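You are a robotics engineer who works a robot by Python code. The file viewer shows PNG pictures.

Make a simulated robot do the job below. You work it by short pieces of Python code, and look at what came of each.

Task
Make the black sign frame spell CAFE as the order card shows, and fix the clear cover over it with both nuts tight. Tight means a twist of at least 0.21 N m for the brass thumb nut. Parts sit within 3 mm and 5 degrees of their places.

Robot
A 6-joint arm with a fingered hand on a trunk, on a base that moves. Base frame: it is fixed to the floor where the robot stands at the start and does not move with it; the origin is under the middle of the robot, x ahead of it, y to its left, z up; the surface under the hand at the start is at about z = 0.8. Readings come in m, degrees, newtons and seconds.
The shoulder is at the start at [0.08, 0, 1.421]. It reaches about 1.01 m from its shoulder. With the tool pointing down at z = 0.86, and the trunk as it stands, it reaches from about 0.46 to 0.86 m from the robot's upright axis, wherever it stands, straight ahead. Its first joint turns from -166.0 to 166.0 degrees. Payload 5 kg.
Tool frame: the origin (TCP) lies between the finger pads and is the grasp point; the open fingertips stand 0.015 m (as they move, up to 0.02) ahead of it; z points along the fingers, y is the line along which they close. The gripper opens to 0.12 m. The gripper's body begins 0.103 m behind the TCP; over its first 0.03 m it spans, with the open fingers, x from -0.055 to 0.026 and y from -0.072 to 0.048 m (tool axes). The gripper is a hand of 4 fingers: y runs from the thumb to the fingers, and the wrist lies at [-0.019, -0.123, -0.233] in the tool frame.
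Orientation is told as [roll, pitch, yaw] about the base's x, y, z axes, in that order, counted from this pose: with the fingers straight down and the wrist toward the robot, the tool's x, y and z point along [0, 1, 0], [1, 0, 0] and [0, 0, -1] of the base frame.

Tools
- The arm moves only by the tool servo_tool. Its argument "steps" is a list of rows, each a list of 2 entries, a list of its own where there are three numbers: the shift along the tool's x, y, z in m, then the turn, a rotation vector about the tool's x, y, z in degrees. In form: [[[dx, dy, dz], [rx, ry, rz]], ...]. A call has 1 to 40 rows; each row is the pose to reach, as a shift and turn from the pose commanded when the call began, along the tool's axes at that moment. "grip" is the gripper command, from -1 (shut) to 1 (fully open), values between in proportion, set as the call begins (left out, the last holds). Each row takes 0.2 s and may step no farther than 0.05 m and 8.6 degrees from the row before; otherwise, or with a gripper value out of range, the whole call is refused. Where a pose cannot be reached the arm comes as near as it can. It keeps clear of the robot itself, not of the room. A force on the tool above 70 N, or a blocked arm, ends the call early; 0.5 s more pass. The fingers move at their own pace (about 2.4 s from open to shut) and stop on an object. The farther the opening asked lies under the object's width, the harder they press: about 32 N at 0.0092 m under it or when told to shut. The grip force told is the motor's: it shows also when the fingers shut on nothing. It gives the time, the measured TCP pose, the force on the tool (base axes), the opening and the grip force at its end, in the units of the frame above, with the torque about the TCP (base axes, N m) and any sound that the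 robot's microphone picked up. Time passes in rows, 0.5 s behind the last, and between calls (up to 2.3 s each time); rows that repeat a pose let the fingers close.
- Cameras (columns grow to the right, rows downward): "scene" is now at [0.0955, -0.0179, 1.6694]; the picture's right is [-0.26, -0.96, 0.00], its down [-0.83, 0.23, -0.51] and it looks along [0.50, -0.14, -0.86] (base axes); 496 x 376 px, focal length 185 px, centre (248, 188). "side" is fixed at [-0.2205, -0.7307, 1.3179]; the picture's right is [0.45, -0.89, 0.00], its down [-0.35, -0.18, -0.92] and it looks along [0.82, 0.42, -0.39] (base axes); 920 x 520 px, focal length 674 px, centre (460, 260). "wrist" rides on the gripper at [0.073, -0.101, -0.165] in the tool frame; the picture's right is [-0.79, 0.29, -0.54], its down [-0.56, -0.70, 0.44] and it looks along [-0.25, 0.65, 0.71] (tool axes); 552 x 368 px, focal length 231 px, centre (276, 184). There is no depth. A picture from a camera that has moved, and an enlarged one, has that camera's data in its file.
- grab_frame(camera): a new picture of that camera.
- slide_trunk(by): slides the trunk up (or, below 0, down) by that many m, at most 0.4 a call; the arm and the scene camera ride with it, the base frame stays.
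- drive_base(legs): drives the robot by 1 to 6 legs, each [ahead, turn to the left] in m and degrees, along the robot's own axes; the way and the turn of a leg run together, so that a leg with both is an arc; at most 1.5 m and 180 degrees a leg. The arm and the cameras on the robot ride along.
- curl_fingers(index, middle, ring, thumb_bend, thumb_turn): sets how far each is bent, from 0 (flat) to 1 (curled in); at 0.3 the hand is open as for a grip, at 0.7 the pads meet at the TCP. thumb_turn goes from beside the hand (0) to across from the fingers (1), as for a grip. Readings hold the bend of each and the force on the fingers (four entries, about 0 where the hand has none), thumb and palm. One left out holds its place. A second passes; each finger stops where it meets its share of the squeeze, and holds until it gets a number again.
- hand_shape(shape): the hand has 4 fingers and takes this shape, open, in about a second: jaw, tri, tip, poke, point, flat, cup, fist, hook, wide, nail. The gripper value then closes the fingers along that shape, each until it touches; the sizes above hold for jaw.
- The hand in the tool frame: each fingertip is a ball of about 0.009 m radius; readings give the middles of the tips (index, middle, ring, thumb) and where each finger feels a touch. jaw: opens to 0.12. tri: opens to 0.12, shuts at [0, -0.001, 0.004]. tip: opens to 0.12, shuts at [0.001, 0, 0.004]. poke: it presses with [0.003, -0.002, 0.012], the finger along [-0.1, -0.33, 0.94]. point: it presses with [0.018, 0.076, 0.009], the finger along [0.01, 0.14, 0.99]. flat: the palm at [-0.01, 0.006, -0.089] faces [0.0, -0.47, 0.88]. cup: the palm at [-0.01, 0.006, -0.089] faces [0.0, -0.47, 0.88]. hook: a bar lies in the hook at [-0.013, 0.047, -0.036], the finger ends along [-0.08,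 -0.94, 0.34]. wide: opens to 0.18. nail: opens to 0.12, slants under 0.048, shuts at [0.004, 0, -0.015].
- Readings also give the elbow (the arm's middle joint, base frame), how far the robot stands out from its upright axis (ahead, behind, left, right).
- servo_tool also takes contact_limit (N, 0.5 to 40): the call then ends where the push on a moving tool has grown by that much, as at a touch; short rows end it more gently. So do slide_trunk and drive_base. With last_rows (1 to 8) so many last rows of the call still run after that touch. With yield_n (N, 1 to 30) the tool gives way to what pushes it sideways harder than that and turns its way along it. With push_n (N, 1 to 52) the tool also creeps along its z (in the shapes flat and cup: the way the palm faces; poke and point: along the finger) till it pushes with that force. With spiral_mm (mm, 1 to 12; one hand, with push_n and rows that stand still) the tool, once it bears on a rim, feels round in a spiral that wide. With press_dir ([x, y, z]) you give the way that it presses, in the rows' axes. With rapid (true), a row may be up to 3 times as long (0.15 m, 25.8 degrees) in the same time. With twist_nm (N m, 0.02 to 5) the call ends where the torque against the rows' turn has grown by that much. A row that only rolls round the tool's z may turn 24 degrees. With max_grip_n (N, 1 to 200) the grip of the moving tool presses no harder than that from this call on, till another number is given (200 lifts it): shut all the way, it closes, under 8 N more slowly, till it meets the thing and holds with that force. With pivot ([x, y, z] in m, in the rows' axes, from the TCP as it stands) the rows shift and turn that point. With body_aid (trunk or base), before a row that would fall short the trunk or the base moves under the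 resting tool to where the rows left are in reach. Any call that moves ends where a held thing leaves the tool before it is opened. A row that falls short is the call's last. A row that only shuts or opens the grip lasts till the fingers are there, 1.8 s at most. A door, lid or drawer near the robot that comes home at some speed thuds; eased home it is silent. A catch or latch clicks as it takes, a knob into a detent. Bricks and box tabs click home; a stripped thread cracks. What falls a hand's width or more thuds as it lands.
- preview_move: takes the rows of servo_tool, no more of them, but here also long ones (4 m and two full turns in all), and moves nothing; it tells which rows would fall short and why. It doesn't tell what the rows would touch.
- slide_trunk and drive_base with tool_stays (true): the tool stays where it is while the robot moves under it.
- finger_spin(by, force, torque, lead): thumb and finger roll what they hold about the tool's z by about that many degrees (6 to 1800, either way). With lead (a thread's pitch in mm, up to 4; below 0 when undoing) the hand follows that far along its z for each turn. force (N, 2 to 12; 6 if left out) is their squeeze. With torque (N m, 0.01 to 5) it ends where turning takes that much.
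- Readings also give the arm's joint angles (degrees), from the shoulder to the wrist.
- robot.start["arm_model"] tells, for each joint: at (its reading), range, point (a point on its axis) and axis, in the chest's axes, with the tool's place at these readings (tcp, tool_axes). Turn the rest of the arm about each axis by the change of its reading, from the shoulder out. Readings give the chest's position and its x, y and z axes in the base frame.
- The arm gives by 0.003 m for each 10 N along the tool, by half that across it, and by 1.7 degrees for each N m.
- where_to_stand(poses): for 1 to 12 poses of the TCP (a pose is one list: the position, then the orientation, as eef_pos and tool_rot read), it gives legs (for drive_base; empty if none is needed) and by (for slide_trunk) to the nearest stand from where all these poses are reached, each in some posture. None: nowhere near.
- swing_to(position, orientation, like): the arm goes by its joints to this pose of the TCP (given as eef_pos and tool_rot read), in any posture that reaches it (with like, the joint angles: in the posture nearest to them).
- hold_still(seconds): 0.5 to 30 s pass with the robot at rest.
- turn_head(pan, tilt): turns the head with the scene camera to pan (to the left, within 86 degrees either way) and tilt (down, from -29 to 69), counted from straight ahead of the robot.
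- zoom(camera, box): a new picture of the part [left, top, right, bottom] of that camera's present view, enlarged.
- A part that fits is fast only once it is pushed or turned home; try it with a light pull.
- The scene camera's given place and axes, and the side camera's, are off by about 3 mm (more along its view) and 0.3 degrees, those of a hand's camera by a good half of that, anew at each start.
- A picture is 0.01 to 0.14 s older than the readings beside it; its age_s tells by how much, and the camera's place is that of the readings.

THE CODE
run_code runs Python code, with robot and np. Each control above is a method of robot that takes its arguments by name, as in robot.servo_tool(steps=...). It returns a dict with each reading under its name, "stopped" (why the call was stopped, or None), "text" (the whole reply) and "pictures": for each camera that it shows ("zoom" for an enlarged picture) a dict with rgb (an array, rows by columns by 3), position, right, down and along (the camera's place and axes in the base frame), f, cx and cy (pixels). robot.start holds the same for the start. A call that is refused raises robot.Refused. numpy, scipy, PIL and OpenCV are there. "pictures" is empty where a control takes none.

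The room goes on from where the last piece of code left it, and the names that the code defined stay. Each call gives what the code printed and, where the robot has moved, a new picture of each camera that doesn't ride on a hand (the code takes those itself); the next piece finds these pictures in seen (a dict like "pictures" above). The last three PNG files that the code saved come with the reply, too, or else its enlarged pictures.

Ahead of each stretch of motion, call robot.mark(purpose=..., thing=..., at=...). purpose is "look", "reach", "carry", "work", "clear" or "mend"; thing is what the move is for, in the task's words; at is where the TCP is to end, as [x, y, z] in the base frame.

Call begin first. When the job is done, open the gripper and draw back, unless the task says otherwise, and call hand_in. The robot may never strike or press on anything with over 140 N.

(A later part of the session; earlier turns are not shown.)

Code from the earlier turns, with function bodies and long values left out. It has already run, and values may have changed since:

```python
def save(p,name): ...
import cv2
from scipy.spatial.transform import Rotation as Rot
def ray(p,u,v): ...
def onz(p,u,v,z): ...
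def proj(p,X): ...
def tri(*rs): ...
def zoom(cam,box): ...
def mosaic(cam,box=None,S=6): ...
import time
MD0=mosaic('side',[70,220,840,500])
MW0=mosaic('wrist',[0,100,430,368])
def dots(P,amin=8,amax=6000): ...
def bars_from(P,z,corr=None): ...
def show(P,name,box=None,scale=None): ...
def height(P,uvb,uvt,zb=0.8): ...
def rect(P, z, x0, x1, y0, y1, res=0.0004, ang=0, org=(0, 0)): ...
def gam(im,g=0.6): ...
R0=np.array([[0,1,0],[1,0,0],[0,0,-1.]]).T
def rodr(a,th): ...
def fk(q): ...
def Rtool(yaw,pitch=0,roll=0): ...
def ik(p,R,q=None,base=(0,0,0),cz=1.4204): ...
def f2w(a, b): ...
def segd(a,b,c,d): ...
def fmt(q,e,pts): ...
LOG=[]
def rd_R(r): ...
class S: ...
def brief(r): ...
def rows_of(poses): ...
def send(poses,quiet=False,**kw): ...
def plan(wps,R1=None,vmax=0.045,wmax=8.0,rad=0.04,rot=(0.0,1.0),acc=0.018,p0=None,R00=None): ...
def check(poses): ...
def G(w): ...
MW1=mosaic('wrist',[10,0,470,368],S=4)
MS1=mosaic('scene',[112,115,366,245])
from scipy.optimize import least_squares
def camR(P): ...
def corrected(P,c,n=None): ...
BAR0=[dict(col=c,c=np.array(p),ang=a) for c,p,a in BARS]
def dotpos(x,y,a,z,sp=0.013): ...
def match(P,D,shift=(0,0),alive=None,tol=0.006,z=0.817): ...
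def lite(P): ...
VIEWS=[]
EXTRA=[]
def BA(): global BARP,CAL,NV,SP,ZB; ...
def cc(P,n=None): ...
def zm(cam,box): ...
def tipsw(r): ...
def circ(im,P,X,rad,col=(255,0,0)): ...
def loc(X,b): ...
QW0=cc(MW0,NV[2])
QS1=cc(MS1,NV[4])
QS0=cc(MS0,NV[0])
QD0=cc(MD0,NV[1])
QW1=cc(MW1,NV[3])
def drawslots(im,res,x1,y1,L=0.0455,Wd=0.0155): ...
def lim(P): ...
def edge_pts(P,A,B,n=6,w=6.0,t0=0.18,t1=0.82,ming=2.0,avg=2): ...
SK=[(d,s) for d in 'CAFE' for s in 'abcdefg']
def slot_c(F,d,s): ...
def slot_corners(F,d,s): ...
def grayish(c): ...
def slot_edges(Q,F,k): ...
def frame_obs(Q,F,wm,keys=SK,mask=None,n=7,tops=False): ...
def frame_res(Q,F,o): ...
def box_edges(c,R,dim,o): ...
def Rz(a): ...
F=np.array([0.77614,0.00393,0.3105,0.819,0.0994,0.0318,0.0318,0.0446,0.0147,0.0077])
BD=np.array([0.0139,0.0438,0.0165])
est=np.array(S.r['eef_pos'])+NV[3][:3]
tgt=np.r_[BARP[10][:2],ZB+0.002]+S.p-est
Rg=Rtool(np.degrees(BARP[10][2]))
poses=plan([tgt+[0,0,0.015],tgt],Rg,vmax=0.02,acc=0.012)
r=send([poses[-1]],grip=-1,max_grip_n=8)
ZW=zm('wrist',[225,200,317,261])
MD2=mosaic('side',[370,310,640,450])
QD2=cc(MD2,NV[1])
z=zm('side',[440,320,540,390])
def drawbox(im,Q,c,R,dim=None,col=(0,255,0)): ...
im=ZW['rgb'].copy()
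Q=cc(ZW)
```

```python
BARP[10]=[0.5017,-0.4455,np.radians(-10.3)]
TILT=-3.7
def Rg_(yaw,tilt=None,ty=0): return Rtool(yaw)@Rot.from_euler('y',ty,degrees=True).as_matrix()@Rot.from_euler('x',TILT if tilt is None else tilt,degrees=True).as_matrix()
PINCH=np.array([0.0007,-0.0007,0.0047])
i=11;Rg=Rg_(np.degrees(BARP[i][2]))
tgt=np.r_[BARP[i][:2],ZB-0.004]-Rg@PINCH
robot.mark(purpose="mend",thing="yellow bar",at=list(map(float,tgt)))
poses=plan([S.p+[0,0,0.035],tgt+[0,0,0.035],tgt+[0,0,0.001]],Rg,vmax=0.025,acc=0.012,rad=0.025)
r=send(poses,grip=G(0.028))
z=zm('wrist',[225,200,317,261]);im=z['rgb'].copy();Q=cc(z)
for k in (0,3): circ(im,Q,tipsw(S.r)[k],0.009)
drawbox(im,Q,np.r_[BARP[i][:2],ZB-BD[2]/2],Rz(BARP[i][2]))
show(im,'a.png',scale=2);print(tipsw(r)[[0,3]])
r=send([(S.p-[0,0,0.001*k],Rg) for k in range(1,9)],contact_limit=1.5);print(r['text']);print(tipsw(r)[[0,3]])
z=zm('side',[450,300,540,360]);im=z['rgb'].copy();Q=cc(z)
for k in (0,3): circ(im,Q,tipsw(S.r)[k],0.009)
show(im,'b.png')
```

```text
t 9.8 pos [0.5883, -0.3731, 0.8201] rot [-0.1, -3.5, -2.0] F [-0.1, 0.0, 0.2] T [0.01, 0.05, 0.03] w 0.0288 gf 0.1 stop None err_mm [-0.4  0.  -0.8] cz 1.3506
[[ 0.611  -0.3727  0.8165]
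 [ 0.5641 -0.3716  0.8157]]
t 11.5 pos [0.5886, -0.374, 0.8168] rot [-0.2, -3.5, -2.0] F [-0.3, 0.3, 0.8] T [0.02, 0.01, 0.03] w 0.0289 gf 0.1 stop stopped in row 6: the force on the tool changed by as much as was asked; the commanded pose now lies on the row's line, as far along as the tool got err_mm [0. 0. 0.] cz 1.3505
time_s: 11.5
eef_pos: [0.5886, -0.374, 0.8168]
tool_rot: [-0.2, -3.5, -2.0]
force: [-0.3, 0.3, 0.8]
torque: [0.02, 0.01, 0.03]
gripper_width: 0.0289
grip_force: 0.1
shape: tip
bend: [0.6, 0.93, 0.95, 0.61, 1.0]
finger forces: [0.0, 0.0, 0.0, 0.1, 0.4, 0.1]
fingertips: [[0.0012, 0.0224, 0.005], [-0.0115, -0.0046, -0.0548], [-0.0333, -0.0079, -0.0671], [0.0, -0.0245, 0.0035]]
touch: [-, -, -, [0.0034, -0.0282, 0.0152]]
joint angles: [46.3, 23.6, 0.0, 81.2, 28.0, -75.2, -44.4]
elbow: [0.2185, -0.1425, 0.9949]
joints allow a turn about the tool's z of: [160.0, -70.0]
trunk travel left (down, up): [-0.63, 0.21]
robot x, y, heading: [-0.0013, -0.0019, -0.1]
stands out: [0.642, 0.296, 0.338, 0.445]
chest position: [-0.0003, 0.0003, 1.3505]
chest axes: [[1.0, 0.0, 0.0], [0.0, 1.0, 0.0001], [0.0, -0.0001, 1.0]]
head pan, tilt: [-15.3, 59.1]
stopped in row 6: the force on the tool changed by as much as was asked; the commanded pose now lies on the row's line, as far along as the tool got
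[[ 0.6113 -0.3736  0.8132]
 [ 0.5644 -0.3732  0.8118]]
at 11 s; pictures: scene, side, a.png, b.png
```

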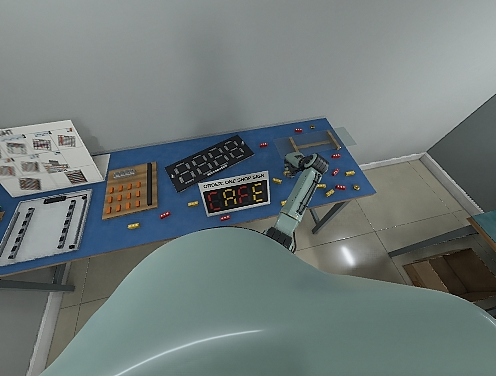

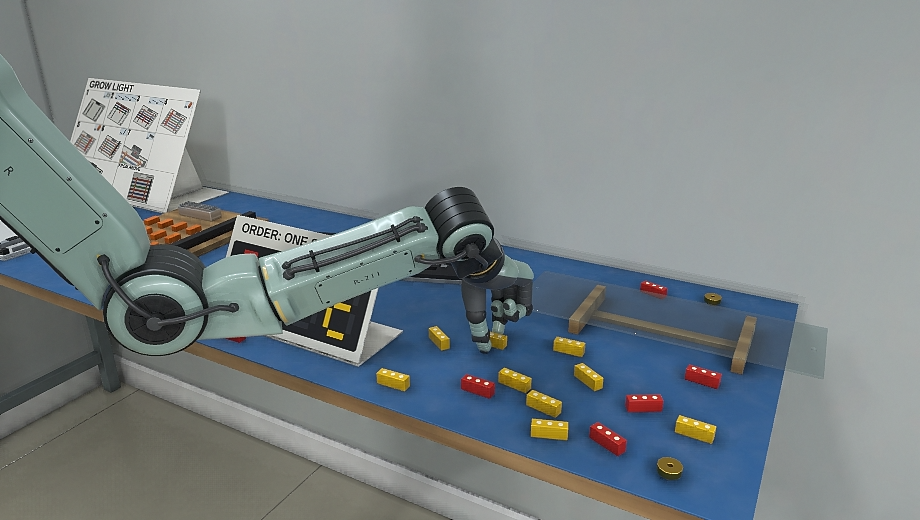

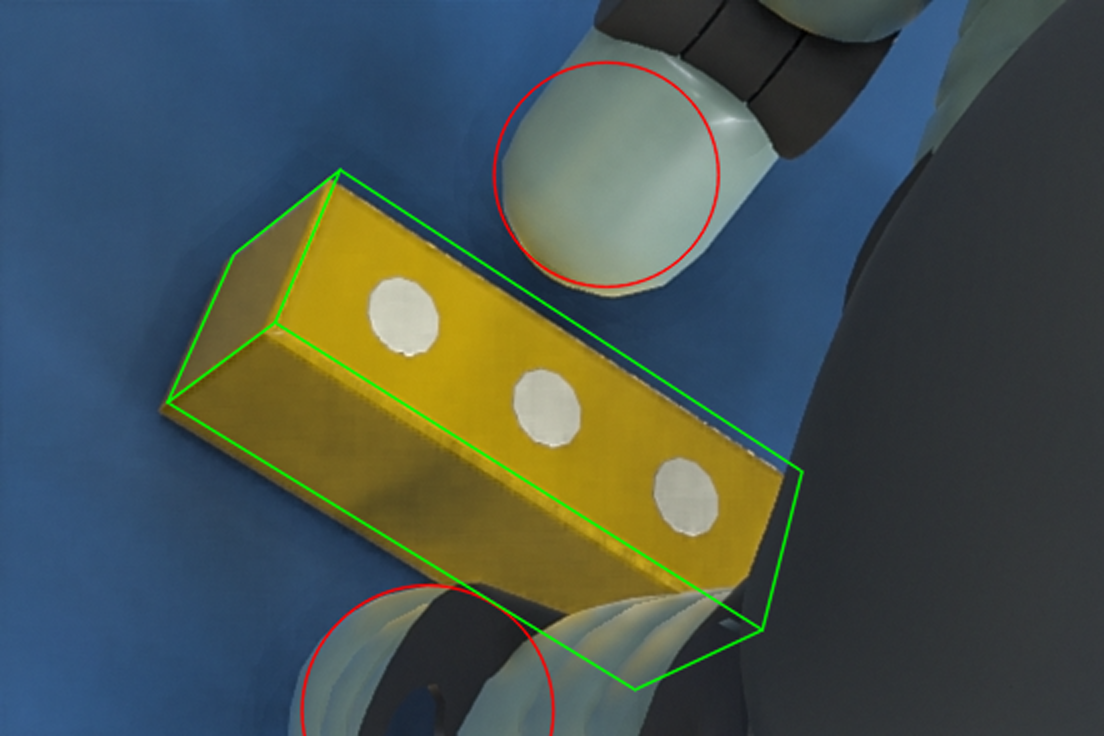

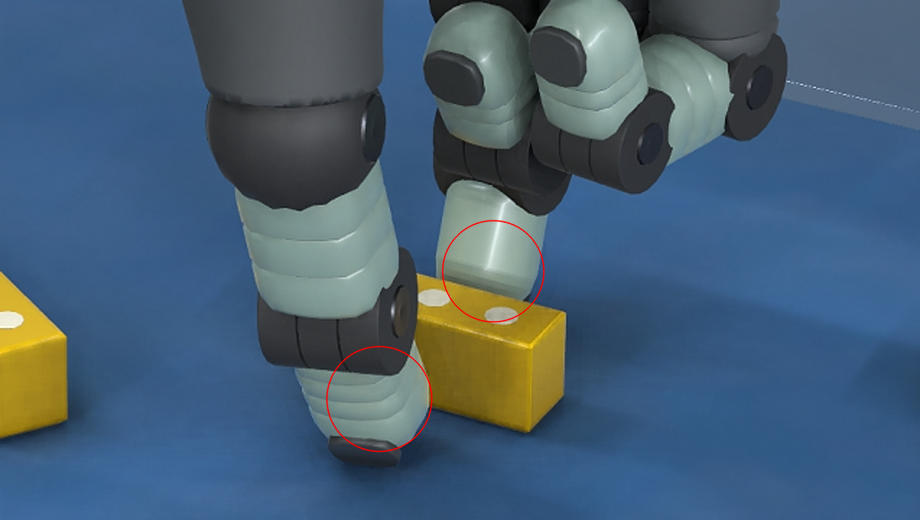

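```python
BAR0.append(dict(col='Y',c=BARP[10][:2].copy(),ang=np.degrees(BARP[10][2])))  # 19: bar 10 at its new place
MW2=mosaic('wrist',[60,0,480,368],S=4)
D=dots(MW2,amax=9000);VIEWS.append((lite(MW2),match(MW2,D,tol=0.0075,z=0.8175)));print(len(D),len(VIEWS[-1][1]))
D=dots(MD2);VIEWS.append((lite(MD2),match(MD2,D,(-0.004,0.001),tol=0.0075)))
EXTRA[:]=[lambda cal,z: np.array([(z-0.8165)/0.0003])]
s=BA()
print(np.round(NV[:,:3]*1e3,2))
z=zm('wrist',[225,200,317,261]);im=z['rgb'].copy();Q=cc(z,NV[5])
for k in (0,3): circ(im,cc(z),tipsw(S.r)[k],0.009)
drawbox(im,Q,np.r_[BARP[11][:2],ZB-BD[2]/2],Rz(BARP[11][2]))
show(im,'a.png',scale=2)
print(BARP[11],np.array(S.r['eef_pos'])+NV[5][:3],tipsw(S.r)[[0,3]]+NV[5][:3])
```

```text
10 10
rms px [0.05, 0.06, 0.07, 0.1, 0.07, 0.03, 0.05]
scene [3.  0.3 3.1] [0.3  0.04 0.09] sd [1.6 1.6 2.2]
side [-0.7  1.2 -2. ] [-0.07  0.1   0.26] sd [1.9 0.8 2.6]
wrist [-1.2 -0.4  3.4] [-0.17  0.11 -0.07] sd [1.4 1.4 1.3]
z 0.8165 +- 0.0003 sp 0.01299 xy sd [1.7 1.6]
[[-0.   -0.07 -0.01]
 [ 0.   -0.    0.  ]
 [-0.28  0.29  0.07]
 [-0.15 -0.14 -0.02]
 [-0.01 -0.01 -0.02]
 [ 0.53 -0.04 -0.15]
 [-0.    0.   -0.  ]]
[ 0.5893 -0.3731 -0.0371] [ 0.5891 -0.374   0.8166] [[ 0.6118 -0.3737  0.813 ]
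 [ 0.5649 -0.3732  0.8117]]
at 11 s; pictures: a.png
```

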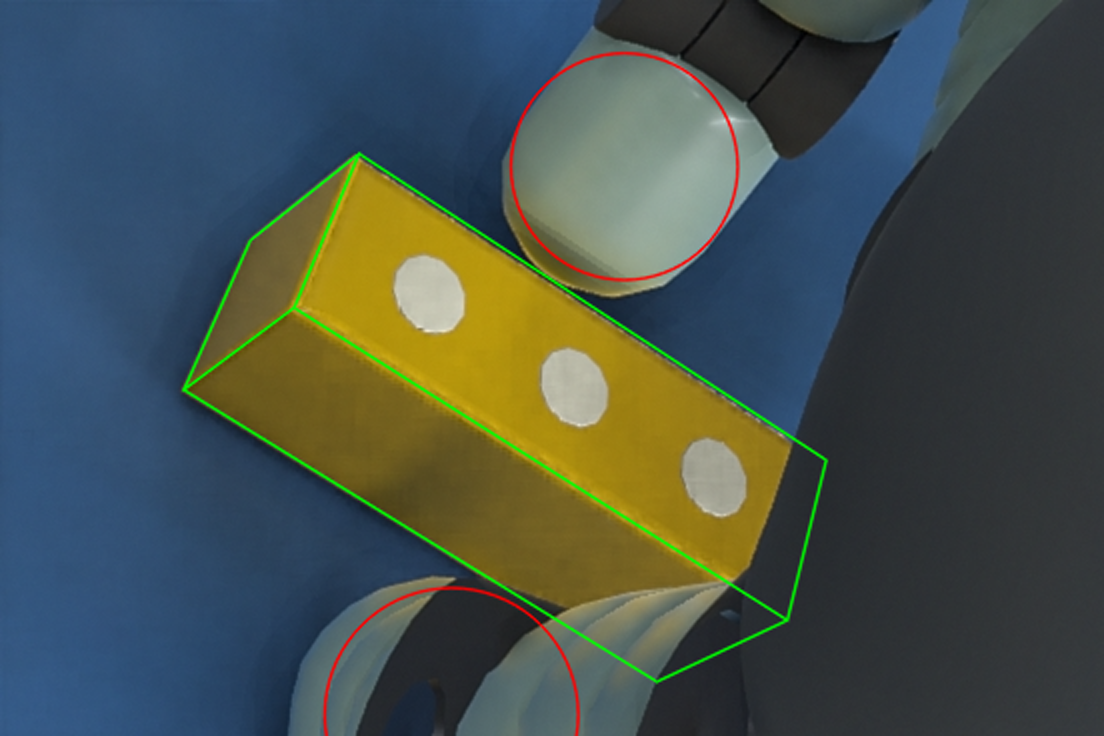

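```python
def send(poses,quiet=False,**kw):
    p_0,R_0=S.p.copy(),S.R.copy()
    r=robot.servo_tool(steps=rows_of(poses),**kw)
    if r['stopped']:
        print('STOP:',r['stopped'])
        if 'on the row' in r['stopped']:
            m=np.array(r['eef_pos'])-S.off;best=None;L=[(p_0,R_0)]+list(poses)
            for (a,Ra),(b,Rb) in zip(L[:-1],L[1:]):
                d=b-a;t=np.clip((m-a)@d/max(d@d,1e-12),0,1);e=np.linalg.norm(a+t*d-m)
                if best is None or e<best[0]: best=(e,a+t*d,Rot.from_rotvec(t*Rot.from_matrix(Rb@Ra.T).as_rotvec()).as_matrix()@Ra)
            S.p,S.R=best[1],best[2]
        else: S.p=np.array(r['eef_pos'])-S.off;S.R=rd_R(r)
    else: S.p,S.R=np.array(poses[-1][0],float),poses[-1][1]
    S.r=r; LOG.append((S.p.copy(),S.R.copy(),{k:v for k,v in r.items() if k!='pictures'}))
    if not quiet: brief(r)
    return r
def brief(r):
    print('t',r['time_s'],'pos',r['eef_pos'],'rot',r['tool_rot'],'F',r.get('mean force',r['force']),'w',r['gripper_width'],'gf',r['grip_force'],'ff',r['finger forces'],'err',np.round((np.array(r['eef_pos'])-S.p)*1e3,1),'cz',r['chest position'][2],r.get('touch',''),r.get('sound',''))
S.off=np.zeros(3)
S.p=np.array([tgt[0],tgt[1],0.8168]);S.R=Rg
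robot.mark(purpose="reach",thing="yellow bar",at=list(map(float,S.p+[0.0005,0,0.0015])))
r=send([(S.p+[0.0005,0,0.0015],Rg)])
r=send([(S.p,Rg)],grip=-1,max_grip_n=4);print(r['text'])
z=zm('wrist',[225,200,317,261]);im=z['rgb'].copy();Q=cc(z)
for k in (0,3): circ(im,cc(z),tipsw(S.r)[k],0.009)
drawbox(im,Q,np.r_[BARP[11][:2],ZB-BD[2]/2],Rz(BARP[11][2]))
show(im,'a.png',scale=2)
save(zoom('side',[450,300,540,360]),'b.png')
```

```text
t 12.1 pos [0.5881, -0.3729, 0.8187] rot [-0.2, -3.5, -2.0] F [-0.1, 1.0, -0.1] w 0.0289 gf 0.1 ff [0.0, 0.0, 0.0, 0.0, 0.0, 0.0] err [-1.1  0.2  0.4] cz 1.3505  
t 13.6 pos [0.5882, -0.373, 0.8186] rot [-0.2, -3.5, -2.0] F [-0.08, -0.05, -0.05] w 0.0124 gf 4.2 ff [3.5, 0.0, 0.1, 0.1, 3.5, 0.1] err [-1.   0.1  0.3] cz 1.3505 [[0.0017, 0.008, 0.0036], None, None, [0.0, -0.0055, 0.0043]] 
time_s: 13.6
eef_pos: [0.5882, -0.373, 0.8186]
tool_rot: [-0.2, -3.5, -2.0]
force: [-0.5, -0.5, 0.4]
mean force: [-0.08, -0.05, -0.05]
torque: [-0.04, -0.02, 0.04]
gripper_width: 0.0124
grip_force: 4.2
shape: tip
bend: [0.65, 0.95, 0.97, 0.67, 1.0]
finger forces: [3.5, 0.0, 0.1, 0.1, 3.5, 0.1]
fingertips: [[0.0015, 0.0148, 0.0051], [-0.0112, -0.004, -0.0594], [-0.0332, -0.0088, -0.07], [0.0003, -0.0135, 0.0032]]
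touch: [[0.0017, 0.008, 0.0036], -, -, [0.0, -0.0055, 0.0043]]
joint angles: [46.2, 23.6, 0.0, 81.5, 27.9, -75.4, -44.2]
elbow: [0.2185, -0.1425, 0.9949]
joints allow a turn about the tool's z of: [160.0, -70.0]
trunk travel left (down, up): [-0.63, 0.21]
robot x, y, heading: [-0.0013, -0.0019, -0.1]
stands out: [0.636, 0.296, 0.338, 0.444]
chest position: [-0.0002, 0.0002, 1.3505]
chest axes: [[1.0, 0.0, -0.0001], [0.0, 1.0, 0.0002], [0.0001, -0.0002, 1.0]]
head pan, tilt: [-15.3, 59.1]
at 14 s; pictures: scene, side, a.png, b.png
```

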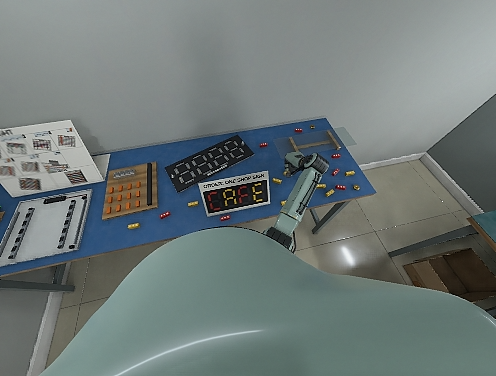

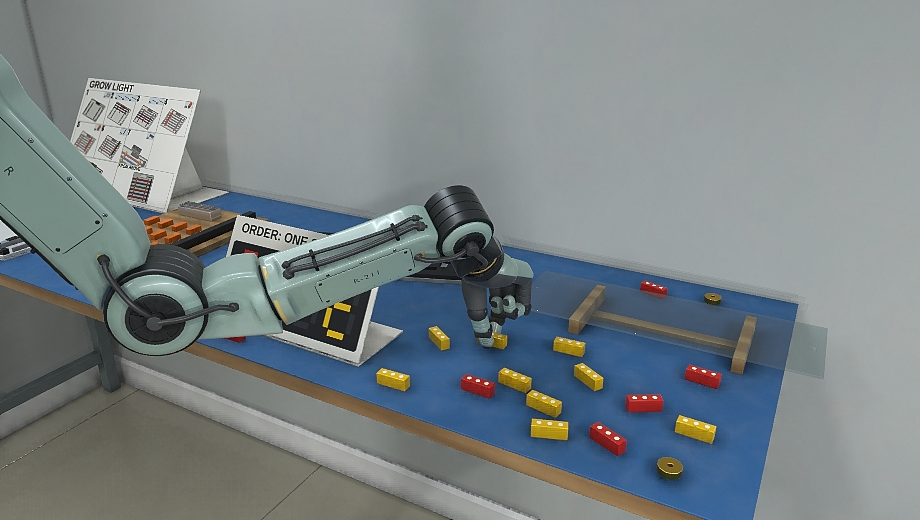

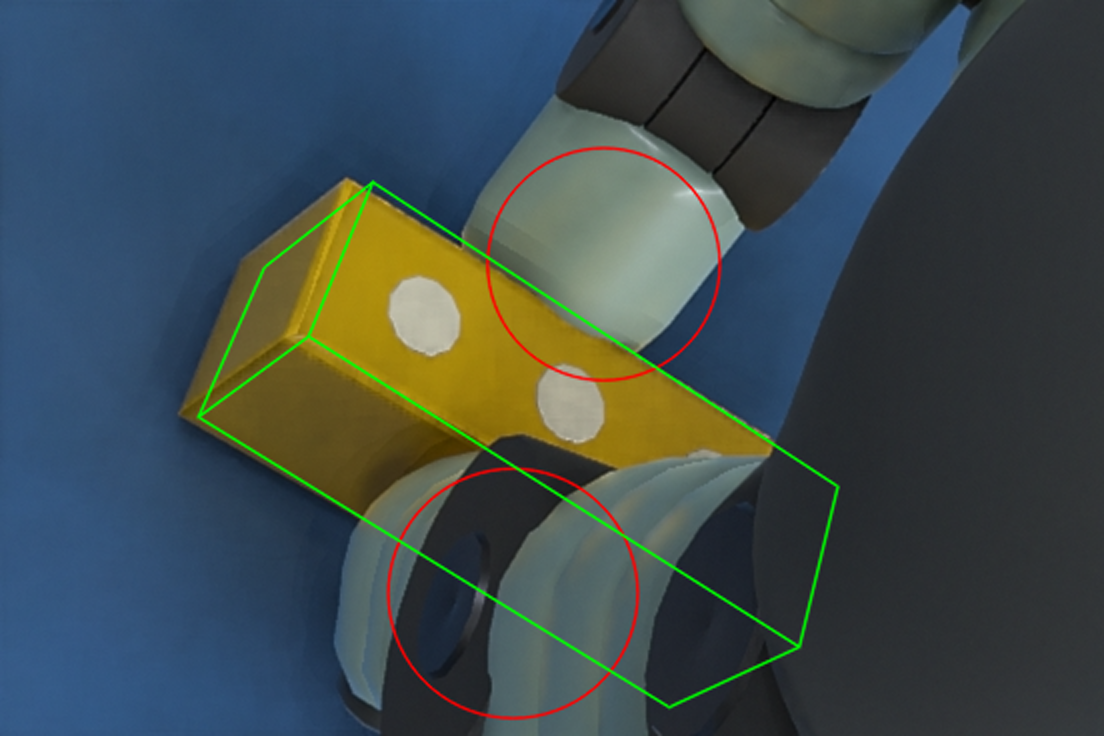

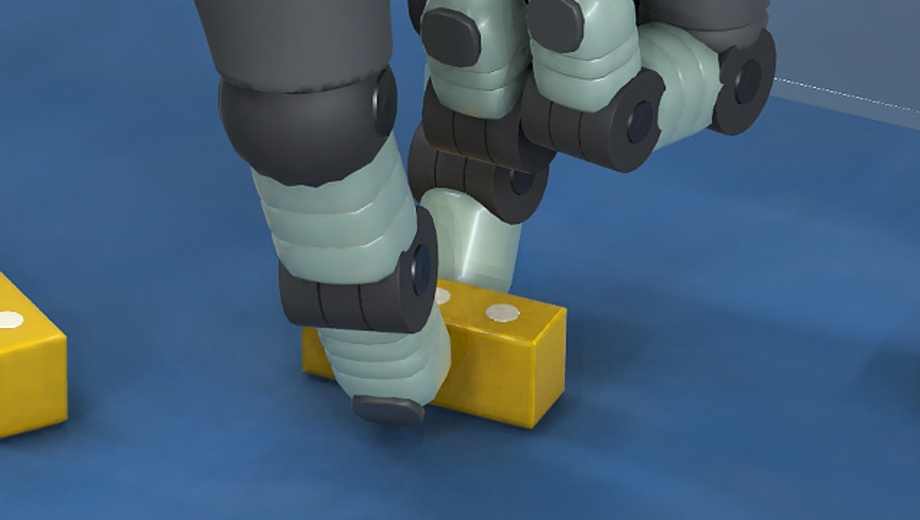

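```python
def isbar(c,col):
    r_,g_,b_=c
    return (r_>1.7*b_+8 and g_>1.3*b_ and r_>=g_*0.95) if col=='Y' else (r_>1.7*g_ and r_>1.6*b_)
RHO=0.0005
def bar_obs(Q,top,R,col,w,dim=None,n=14):
    dim=BD if dim is None else dim;c=top-R[:,2]*dim[2]/2;o=[];cu=proj(Q,c)
    for a,b,sil in box_edges(c,R,dim,Q['position']):
        if not sil: continue
        A,B=c+R@(a*dim/2),c+R@(b*dim/2);L=np.linalg.norm(A-B);m_=0.0016/L
        for t,u,v,nx,ny,g,c0,c1 in edge_pts(Q,A,B,int(n*L/0.016),w,m_,1-m_,ming=2.5):
            if (u-cu[0])*nx+(v-cu[1])*ny<0: nx,ny,c0,c1=-nx,-ny,c1,c0
            green=c1[1]>c1[0]*1.04 and c1[1]>c1[2]*1.0 and c1[1]>70
            if isbar(c0,col) and not isbar(c1,col) and not green: o.append(np.r_[a+(b-a)*t,u,v,nx,ny])
    return np.array(o)
def bar_res(Q,top,R,o,dim=None,rho=None):
    dim=BD if dim is None else dim;rho=RHO if rho is None else rho
    X=top-R[:,2]*dim[2]/2+(o[:,:3]*(dim/2-rho))@R.T
    return ((proj(Q,X)-o[:,3:5])*o[:,5:7]).sum(1)+rho*Q['f']/((X-Q['position'])@Q['along'])
# size of the bar from resting bars of known pose
data=[]
for Q,ids in ((cc(MW2,NV[5]),[11,12,13]),(cc(MW1,NV[3]),[13,9,12,11]),(cc(MD0,NV[1]),[2,3,0,6,7,13])):
    for i in ids:
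        top=np.r_[BARP[i][:2],ZB];R=Rz(BARP[i][2]);o=bar_obs(Q,top,R,BAR0[i]['col'],4)
        if len(o): data.append((Q,top,R,o))
def rs(x): return np.concatenate([bar_res(Q,top-[0,0,x[4]],R,o,x[:3],x[3]) for Q,top,R,o in data]+[[x[4]/1e-4]])
s_=least_squares(rs,np.r_[BD,0.0005,0],x_scale=1e-3,loss='cauchy',f_scale=0.3);print(np.round(s_.x*1e3,3),np.median(abs(s_.fun)),len(s_.fun))
BD=s_.x[:3].copy();RHO=s_.x[3];DOTH=s_.x[4]
# frame with the new calibration
QW0=cc(MW0,NV[2]);Fq=F.copy();Fq[3]=0.8165;Fq[0]+=0.001;Fq[1]-=0.0005
for wm in (0.0025,0.0015,0.001,0.0008):
    o=frame_obs(QW0,Fq,wm,tops=wm<0.0012);ix=[0,1,2]+([4,5,6,7,8,9] if wm<0.0012 else [])
    def rs(x):
        G_=Fq.copy();G_[ix]=x;return frame_res(QW0,G_,o)
    s_=least_squares(rs,Fq[ix],x_scale=1e-3,loss='cauchy',f_scale=0.4);Fq[ix]=s_.x
print(len(o),np.round(Fq,5).tolist(),np.degrees(Fq[2]),np.median(abs(s_.fun)),np.mean(abs(s_.fun)<0.5))
QS1=cc(MS1,NV[4]);C=slot_corners(Fq,'A','g');print([ (np.round(m[6]),np.round(m[7])) for m in edge_pts(QS1,C[2],C[3],3,2)])
```

```text
[13.886 43.962 16.445 -0.002  0.382] 0.16050499851523967 1081
576 [0.7776, 0.00346, 0.30989, 0.8165, 0.09946, 0.03182, 0.03182, 0.04452, 0.01471, 0.00765] 17.755563490752913 0.050381759802187245 0.9982638888888888
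[]
at 14 s; pictures: none, as the robot has not moved
```

```python
F=Fq.copy()
def fit_bar(Q,top,R,col,verbose=True,prior=3.0):
    top=top.copy();R=R.copy();D=[d for d in dots(Q,amin=150,amax=9000) if d[2]==col]
    def dp(top,R): return np.array([top+R@[0,k*SP,DOTH] for k in (-1,0,1)])
    # whole dots only
    ex=np.pi*(0.00275*Q['f']/np.linalg.norm(top-Q['position']))**2*0.75
    U=proj(Q,dp(top,R));ob=[]
    am=max([d[3] for d in D if np.linalg.norm(U-d[:2],axis=1).min()<40]+[1])
    for d in D:
        e=np.linalg.norm(U-d[:2],axis=1)
        if e.min()<0.0055*Q['f']/0.2 and d[3]>0.9*am: ob.append((e.argmin(),d[0],d[1]))
    ob=np.array(ob);Ri=R.copy();ti=top.copy()
    def pose(x): return ti+x[:3],Ri@Rot.from_rotvec(x[3:]).as_matrix()
    x=np.zeros(6);o=None
    for it,w in enumerate((0,12,6,3,3)):
        if it: o=bar_obs(Q,*pose(x),col,w)
        def rs(x):
            t,Rr=pose(x)
            return np.concatenate([((proj(Q,dp(t,Rr)[ob[:,0].astype(int)])-ob[:,1:])*3).ravel(),bar_res(Q,t,Rr,o) if it else [],x[:3]/0.004*0.3,x[3:]/np.radians(prior)*0.3])
        s_=least_squares(rs,x,x_scale=[1e-3]*3+[0.02]*3,loss='cauchy' if it>1 else 'soft_l1',f_scale=0.5 if it>1 else 3);x=s_.x
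    if verbose: print('bar fit: dots',len(ob),'edge pts',len(o),'med',round(float(np.median(abs(s_.fun))),2),'dot res',np.round(s_.fun[:2*len(ob)]/3,2))
    return (*pose(x),o)
def eul(R): return np.round(Rot.from_matrix(R).as_euler('xyz',degrees=True),2)
ZBOX=[225,200,317,261]
z=zm('wrist',ZBOX);Q=cc(z)
top,Rb,o=fit_bar(Q,np.r_[BARP[11][:2],ZB-DOTH],Rz(BARP[11][2]),'Y');print(top,eul(Rb))
im=z['rgb'].copy();drawbox(im,Q,top-Rb[:,2]*BD[2]/2,Rb);im=cv2.resize(im,None,fx=2,fy=2,interpolation=cv2.INTER_CUBIC)
for m in o: cv2.circle(im,(int(m[3]*2),int(m[4]*2)),2,(255,0,255),-1)
show(im,'a.png')
show(robot.grab_frame(camera='wrist')['pictures']['wrist'],'b.png',scale=2)
def toolpose(): return np.array(S.r['eef_pos']),rd_R(S.r)
tp,tR=toolpose();print('in hand',tR.T@(top-tp),eul(R0@tR.T@Rb))
```

```text
bar fit: dots 1 edge pts 52 med 0.08 dot res [-0.05 -0.01]
[ 0.5895 -0.3715  0.8162] [-0.16 -0.42 -0.3 ]
in hand [0.0015 0.0011 0.0025] [0.15 3.08 1.71]
at 14 s; pictures: a.png, b.png
```

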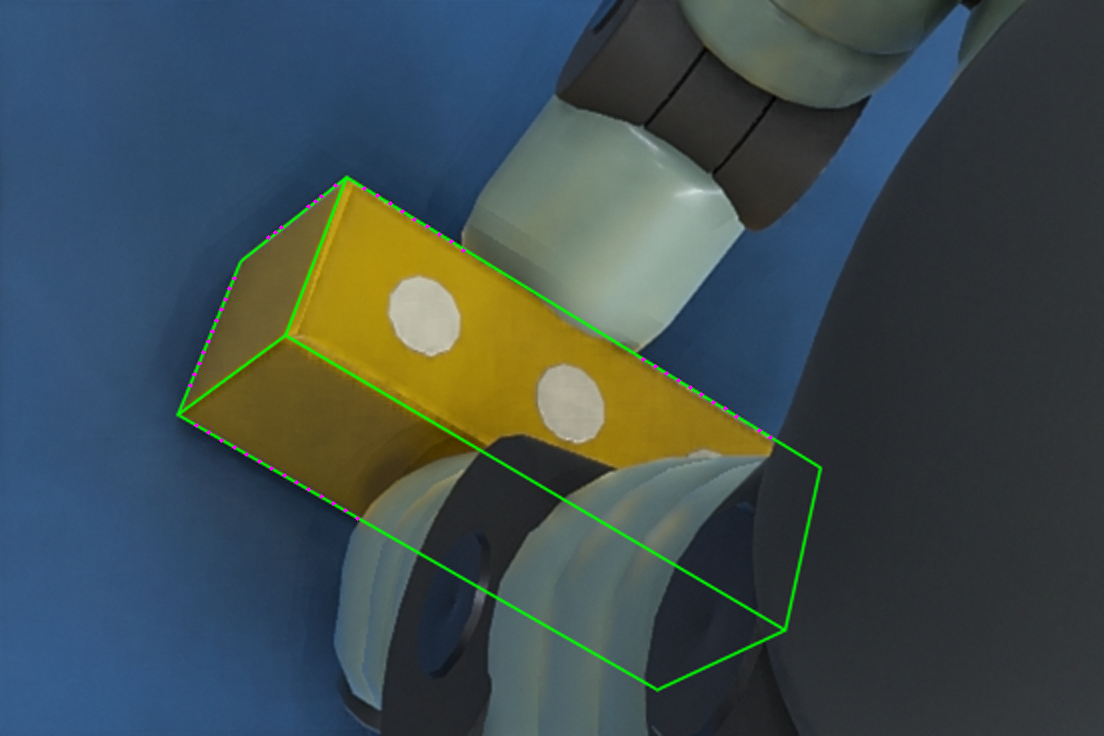

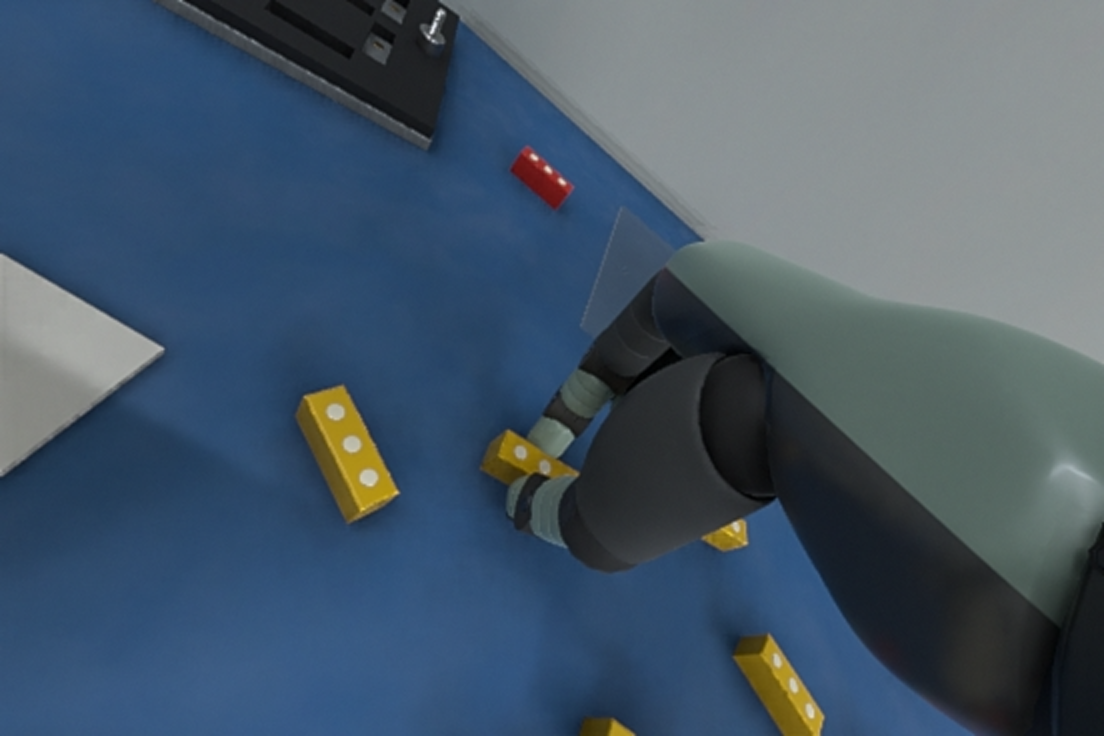

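```python
def dots(P,amin=8,amax=6000,thr=130):
    im=lim(P)
    mn=im.min(2); mx=im.max(2)
    w=((mn>thr)&(mx-mn<50)&(im[...,0]>im[...,1]-6)).astype(np.uint8)
    hsv=cv2.cvtColor(np.ascontiguousarray(P['rgb']),cv2.COLOR_RGB2HSV)
    h,s,v=[hsv[...,i].astype(int) for i in range(3)]
    red=((h<8)|(h>170))&(s>90)&(v>60); yel=(h>15)&(h<35)&(s>90)&(v>90)
    n,lab,st,c=cv2.connectedComponentsWithStats(w)
    res=[]
    for i in range(1,n):
        x,y,ww,hh,a=st[i]
        if a<amin or a>amax: continue
        k=7
        sl=(slice(max(y-k,0),y+hh+k),slice(max(x-k,0),x+ww+k))
        m=(lab[sl]==i).astype(np.uint8)
        d1=cv2.dilate(m,np.ones((5,5)));d2=cv2.dilate(m,np.ones((9,9)))
        ring=(d2>0)&(d1==0)
        fr,fy=red[sl][ring].mean(),yel[sl][ring].mean()
        if max(fr,fy)<(0.93 if a>100 else 0.6): continue
        bl=im[sl][...,2]; bg=np.median(bl[ring]); fg=np.percentile(bl[m>0],50)
        wt=np.clip((bl-bg)/(fg-bg),0,1)*(d1>0)
        wt[wt<0.25]=0
        yy,xx=np.mgrid[sl[0].start:sl[0].start+m.shape[0],sl[1].start:sl[1].start+m.shape[1]]
        res.append(((wt*xx).sum()/wt.sum()+0.5,(wt*yy).sum()/wt.sum()+0.5,'R' if fr>fy else 'Y',a))
    return res
import inspect
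def fit_bar(Q,top,R,col,verbose=True,prior=3.0):
    D=[d for d in dots(Q,amin=60,amax=9000) if d[2]==col]
    def dp(top,R): return np.array([top+R@[0,k*SP,DOTH] for k in (-1,0,1)])
    U=proj(Q,dp(top,R));ob=[];dist=np.linalg.norm(top-Q['position']);px=Q['f']/dist/1000
    for d in D:
        e=np.linalg.norm(U-d[:2],axis=1)
        if e.min()<5.5*px: ob.append((e.argmin(),d[0],d[1]))
    if not ob: raise RuntimeError('no dots seen')
    ob=np.array(ob);Ri=R.copy();ti=top.copy()
    def pose(x): return ti+x[:3],Ri@Rot.from_rotvec(x[3:]).as_matrix()
    x=np.zeros(6);o=None
    for it,w in enumerate((0,1.8*px,0.9*px,max(0.45*px,2.5),max(0.45*px,2.5))):
        if it: o=bar_obs(Q,*pose(x),col,w)
        def rs(x):
            t,Rr=pose(x)
            return np.concatenate([((proj(Q,dp(t,Rr)[ob[:,0].astype(int)])-ob[:,1:])*3).ravel(),bar_res(Q,t,Rr,o) if it else [],x[:3]/0.004*0.3,x[3:]/np.radians(prior)*(0.3 if it else 3)])
        s_=least_squares(rs,x,x_scale=[1e-3]*3+[0.02]*3,loss='cauchy' if it>1 else 'soft_l1',f_scale=0.5 if it>1 else 3);x=s_.x
    q=dict(dots=len(ob),n=len(o),med=round(float(np.median(abs(s_.fun))),2),inl=round(float(np.mean(abs(s_.fun)<0.6)),2),dres=round(float(abs(s_.fun[:2*len(ob)]/3).max()),2))
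    if verbose: print('bar fit',q)
    S.bq=q
    return (*pose(x),o)
top,Rb,o=fit_bar(Q,top,Rb,'Y');print(top,eul(Rb))
S.ih=(tR.T@(top-tp),tR.T@Rb)
def slot_pose(Fx,key,h):
    """pose of the bar's top when its bottom is h above the frame's top"""
    C,v=slot_c(Fx,*key);return C+[0,0,h+BD[2]],Rz(Fx[2]-v*np.pi/2)
def tool_for(top,R,ih):
    Rt=R@ih[1].T;return top-Rt@ih[0],Rt
key=('A','g');pt,Rt=tool_for(*slot_pose(F,key,0.006),S.ih)
poses=plan([S.p+[0,0,0.07],[0.70,-0.30,0.90],pt+[0,0,0.05],pt],Rt,rad=0.08,rot=(0.1,0.85));check(poses)
robot.mark(purpose="carry",thing="yellow bar",at=list(map(float,pt)))
r=send(poses)
W=robot.grab_frame(camera='wrist')['pictures']['wrist'];show(W,'b.png',scale=2)
z=zm('wrist',ZBOX);show(z,'a.png',scale=2)
```

```text
bar fit {'dots': 2, 'n': 54, 'med': 0.09, 'inl': 0.92, 'dres': 0.07}
[ 0.5894 -0.3715  0.8162] [ 0.04 -0.53 -0.17]
rows 15 ik err 0.0000 forearm-card 0.098 j6min -82 j4min 79
t 17.0 pos [0.763, 0.0515, 0.8413] rot [-0.1, -3.1, 16.0] F [-0.8, 0.7, 0.3] w 0.0105 gf 3.8 ff [3.7, 0.0, 0.0, 0.0, 3.7, 0.0] err [ 1.2  2.5 -0. ] cz 1.3506 [[0.0023, 0.0089, 0.0037], None, None, [0.001, -0.0054, 0.0035]]
at 17 s; pictures: scene, side, b.png, a.png
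```

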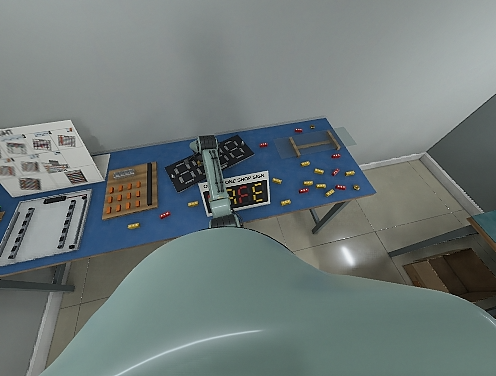

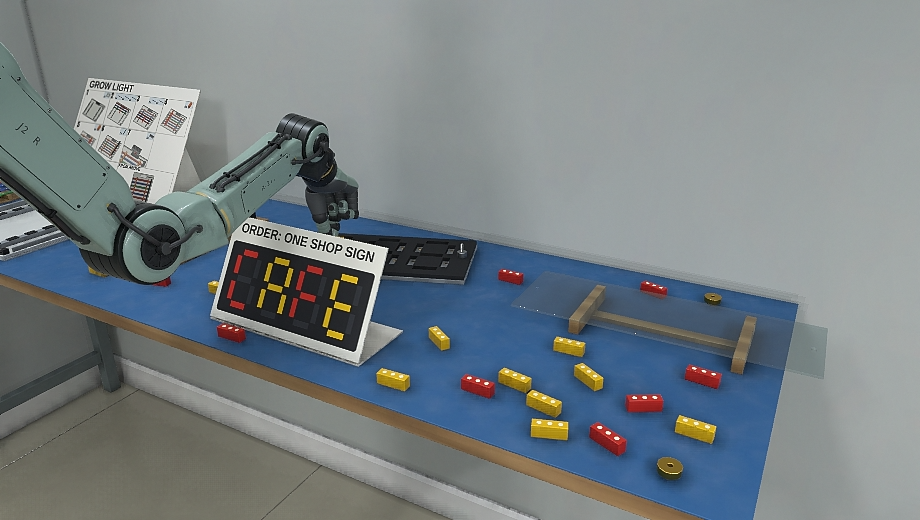

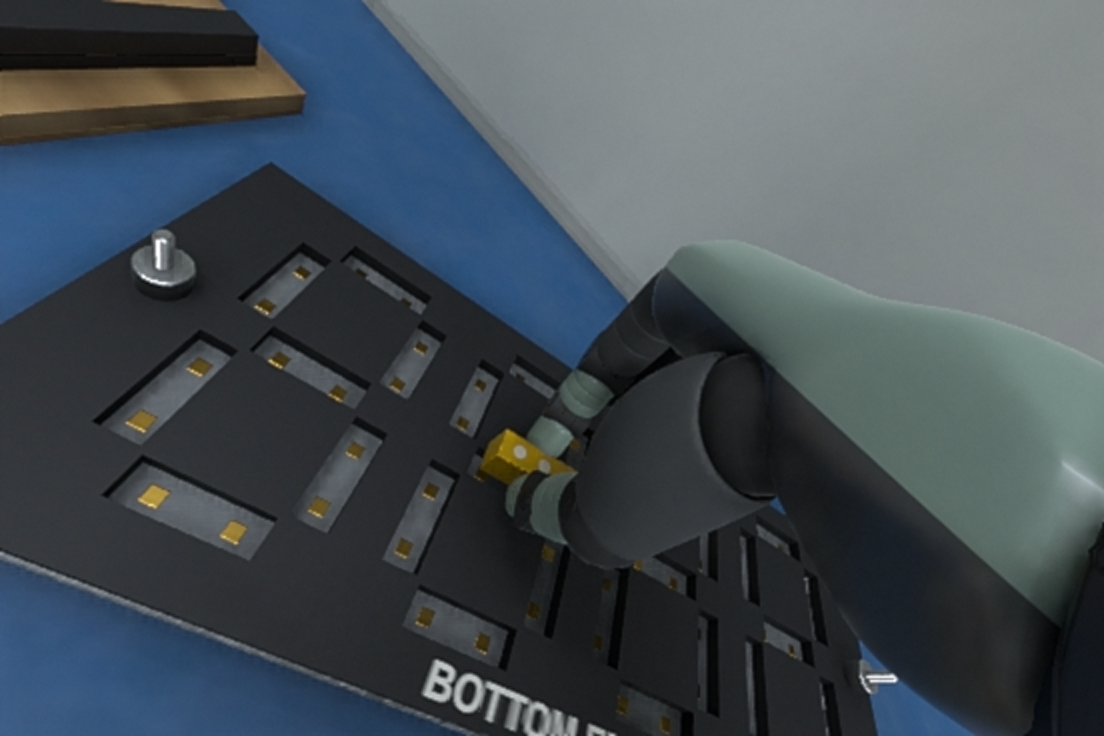

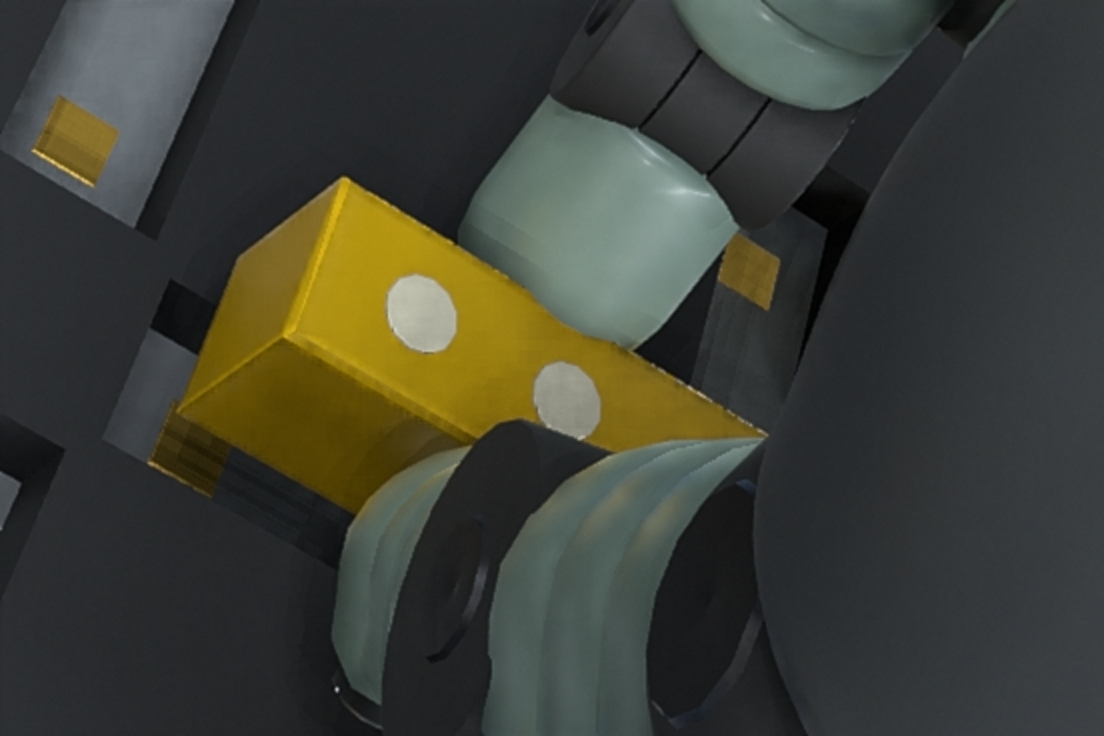

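```python
HP=np.array([(345,112),(326,132),(284,180),(262,210),(250,208),(234,234),(246,246),(248,264),(280,282),(300,294),(322,292),(385,258),(405,310),(470,368),(552,368),(552,170),(480,148),(370,112)],np.float32)
def handmask(Q):
    s=Q['f']/230.9
    def m(u,v): return cv2.pointPolygonTest(HP,(float((u-Q['cx'])/s+276),float((v-Q['cy'])/s+184)),False)>=0
    return m
FILLED={}
def fit_frame(M,F0,free_dims=False,verbose=True,ws=(0.003,0.0015,0.0008,0.0006)):
    """pose of the frame in this picture; the camera's tilt is freed a little"""
    Q0_=cc(M);lim(Q0_);x=np.zeros(6+(6 if free_dims else 0));msk=handmask(Q0_);keys=[k for k in SK if k not in FILLED]
    piv=np.array(S.r['eef_pos'])
    def un(x):
        Fx=F0.copy();Fx[:4]+=x[:4]
        if free_dims: Fx[5:10]+=x[7:12]
        Rr=Rot.from_rotvec([x[4],x[5],0]).as_matrix();Q=dict(Q0_)
        for k in ('right','down','along'): Q[k]=Rr@Q0_[k]
        Q['position']=piv+Rr@(Q0_['position']-piv)
        return Q,Fx,Rr
    for it,wm in enumerate(ws):
        Q,Fx,_=un(x);o=frame_obs(Q,Fx,wm,keys=keys,mask=msk,tops=wm<0.001,n=9)
        def rs(x):
            Q,Fx,_=un(x);return np.r_[frame_res(Q,Fx,o),x[4:6]/np.radians(0.15 if it>1 else 0.01),x[6:]/(0.001 if it>1 else 1e-6)*0.3]
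        s_=least_squares(rs,x,x_scale=1e-3,loss='cauchy' if it else 'soft_l1',f_scale=0.3 if it>1 else 1.0);x=s_.x
    Q,Fx,Rr=un(x)
    S.fq=dict(n=len(o),med=round(float(np.median(abs(s_.fun))),2),inl=round(float(np.mean(abs(s_.fun)<0.6)),2))
    if verbose: print('frame fit',S.fq,'d mm',np.round(x[[0,1,3]]*1e3,2),'deg',np.round(np.degrees(x[[2,4,5]]),2))
    return Q,Fx,Rr,o,s_.fun[:len(o)]
t0=time.time();M=mosaic('wrist',[30,60,450,368],S=3);print(time.time()-t0)
Q,Fx,Rr,o,rr=fit_frame(M,F);print(np.round(Fx,5).tolist())
Q2,Fx2,_,_,_=fit_frame(M,F,True);print(np.round(Fx2,5).tolist())
im=gam(M['rgb']).copy()
for m,e in zip(o,rr): cv2.circle(im,(int(m[3]),int(m[4])),1,(0,255,0) if abs(e)<0.6 else (255,0,0),-1)
show(im,'a.png')
def turned(z,Rr):
    Q=cc(z);piv=np.array(S.r['eef_pos'])
    for k in ('right','down','along'): Q[k]=Rr@Q[k]
    Q['position']=piv+Rr@(Q['position']-piv);return Q
z=zm('wrist',ZBOX);print(z['position'],M['position']);Qz=turned(z,Rr);tp,tR=toolpose();tR=Rr@tR
top,Rb,ob=fit_bar(Qz,tp+tR@S.ih[0],tR@S.ih[1],'Y')
print('in hand',tR.T@(top-tp),eul(R0@tR.T@Rb),'was',S.ih[0],eul(R0@S.ih[1]))
td,Rd=slot_pose(Fx,key,0)
print('bar vs slot mm',np.round(Rd.T@(top-Rb[:,2]*BD[2]-(td-[0,0,BD[2]]))*1e3,2),eul(Rd.T@Rb))
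```

```text
7.316124677658081
frame fit {'n': 509, 'med': 0.07, 'inl': 1.0} d mm [ 1.04  2.15 -1.88] deg [ 0.11 -0.03  0.02]
[0.77865, 0.00561, 0.31189, 0.81462, 0.09946, 0.03182, 0.03182, 0.04452, 0.01471, 0.00765]
frame fit {'n': 516, 'med': 0.05, 'inl': 1.0} d mm [ 1.07  2.16 -1.88] deg [ 0.11 -0.02  0.  ]
[0.77867, 0.00562, 0.31185, 0.81462, 0.09946, 0.03183, 0.03183, 0.04455, 0.01472, 0.00772]
[0.6376 0.0901 1.0003] [0.6376 0.0901 1.0003]
bar fit {'dots': 1, 'n': 46, 'med': 0.1, 'inl': 0.98, 'dres': 0.1}
in hand [-0.0006  0.0009  0.0027] [0.23 2.78 2.07] was [0.0015 0.001  0.0024] [0.35 2.96 1.85]
bar vs slot mm [ 0.28 -1.86  7.6 ] [-0.   -0.28  0.19]
at 17 s; pictures: a.png
```

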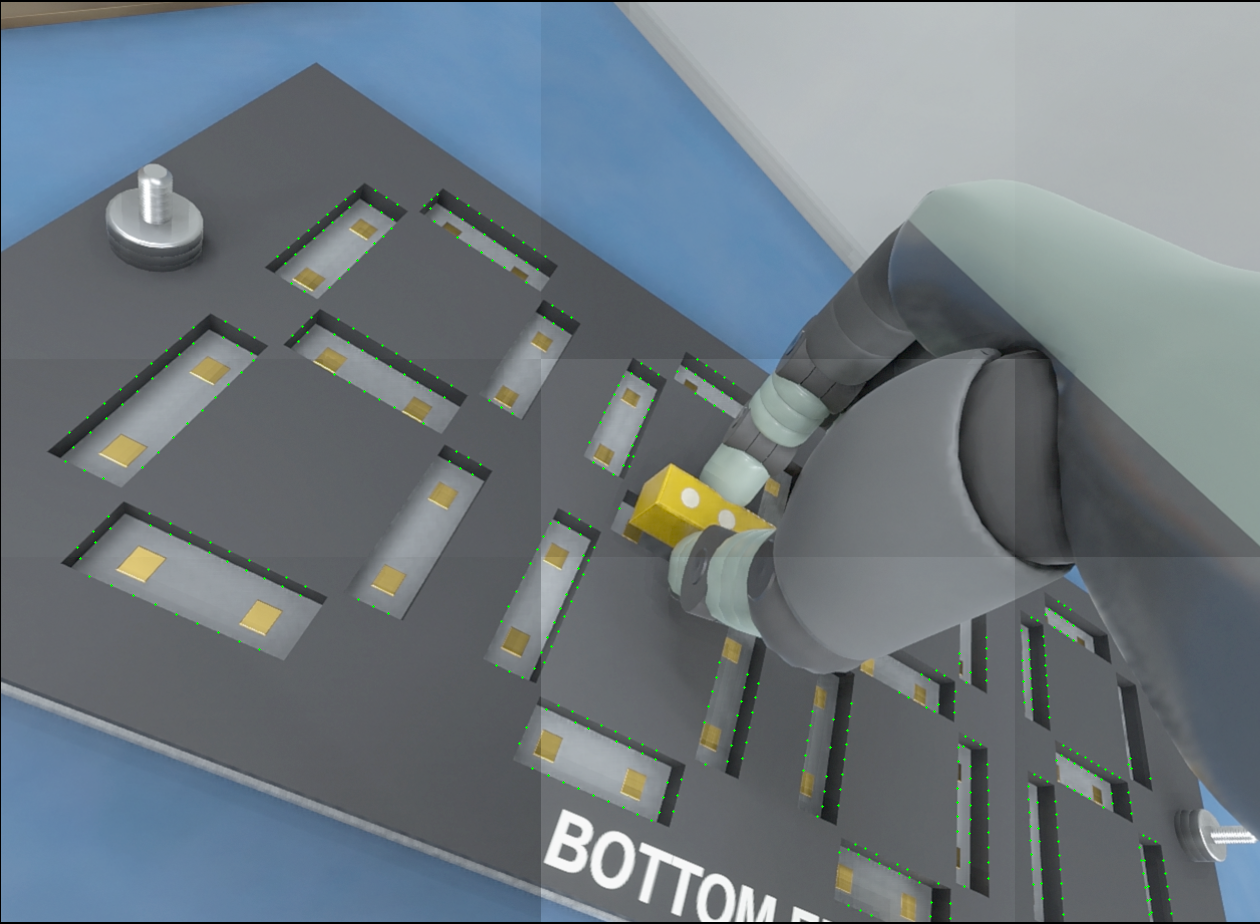

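```python
g=robot.grab_frame(camera='wrist');print(g.keys(),g['text'])
# nominal mount from earlier pictures
for P,r in ((MW0,robot.start),(MW1,LOG[0][2]),(MW2,LOG[4][2]),(M,S.r)):
    tR=rd_R(r);print(tR.T@(P['position']-np.array(r['eef_pos'])),np.round(Rot.from_matrix(tR.T@camR(P)).as_rotvec(degrees=True),2))
F=np.array([0.7793,0.0048,0.311,0.8137,0.1,0.032,0.032,0.0448,0.0148,0.00776])
Q,Fx,Rr,o,rr=fit_frame(M,F);print(np.round(Fx,5).tolist())
Qz=turned(z,Rr)
top,Rb,ob=fit_bar(Qz,top,Rb,'Y')
td,Rd=slot_pose(Fx,key,0)
print('bar vs slot mm',np.round(Rd.T@(top-Rb[:,2]*BD[2]-(td-[0,0,BD[2]]))*1e3,2),eul(Rd.T@Rb))
print(S.p)
```

```text
dict_keys(['stopped', 'text', 'taken', 'pictures']) taken
[ 0.0727 -0.1003 -0.1651] [-34.78  48.28 140.66]
[ 0.0722 -0.1015 -0.1645] [-34.84  48.15 140.55]
[ 0.0724 -0.1024 -0.1656] [-34.64  48.13 140.58]
[ 0.0714 -0.1011 -0.1648] [-34.68  48.08 140.52]
frame fit {'n': 517, 'med': 0.06, 'inl': 1.0} d mm [ 0.12  0.35 -0.08] deg [ 0.05 -0.03  0.01]
[0.77942, 0.00515, 0.31187, 0.81362, 0.1, 0.032, 0.032, 0.0448, 0.0148, 0.00776]
bar fit {'dots': 1, 'n': 46, 'med': 0.1, 'inl': 0.98, 'dres': 0.1}
bar vs slot mm [-0.31 -1.45  8.6 ] [-0.   -0.29  0.19]
[0.7618 0.049  0.8413]
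at 17 s; pictures: none, as the robot has not moved
```

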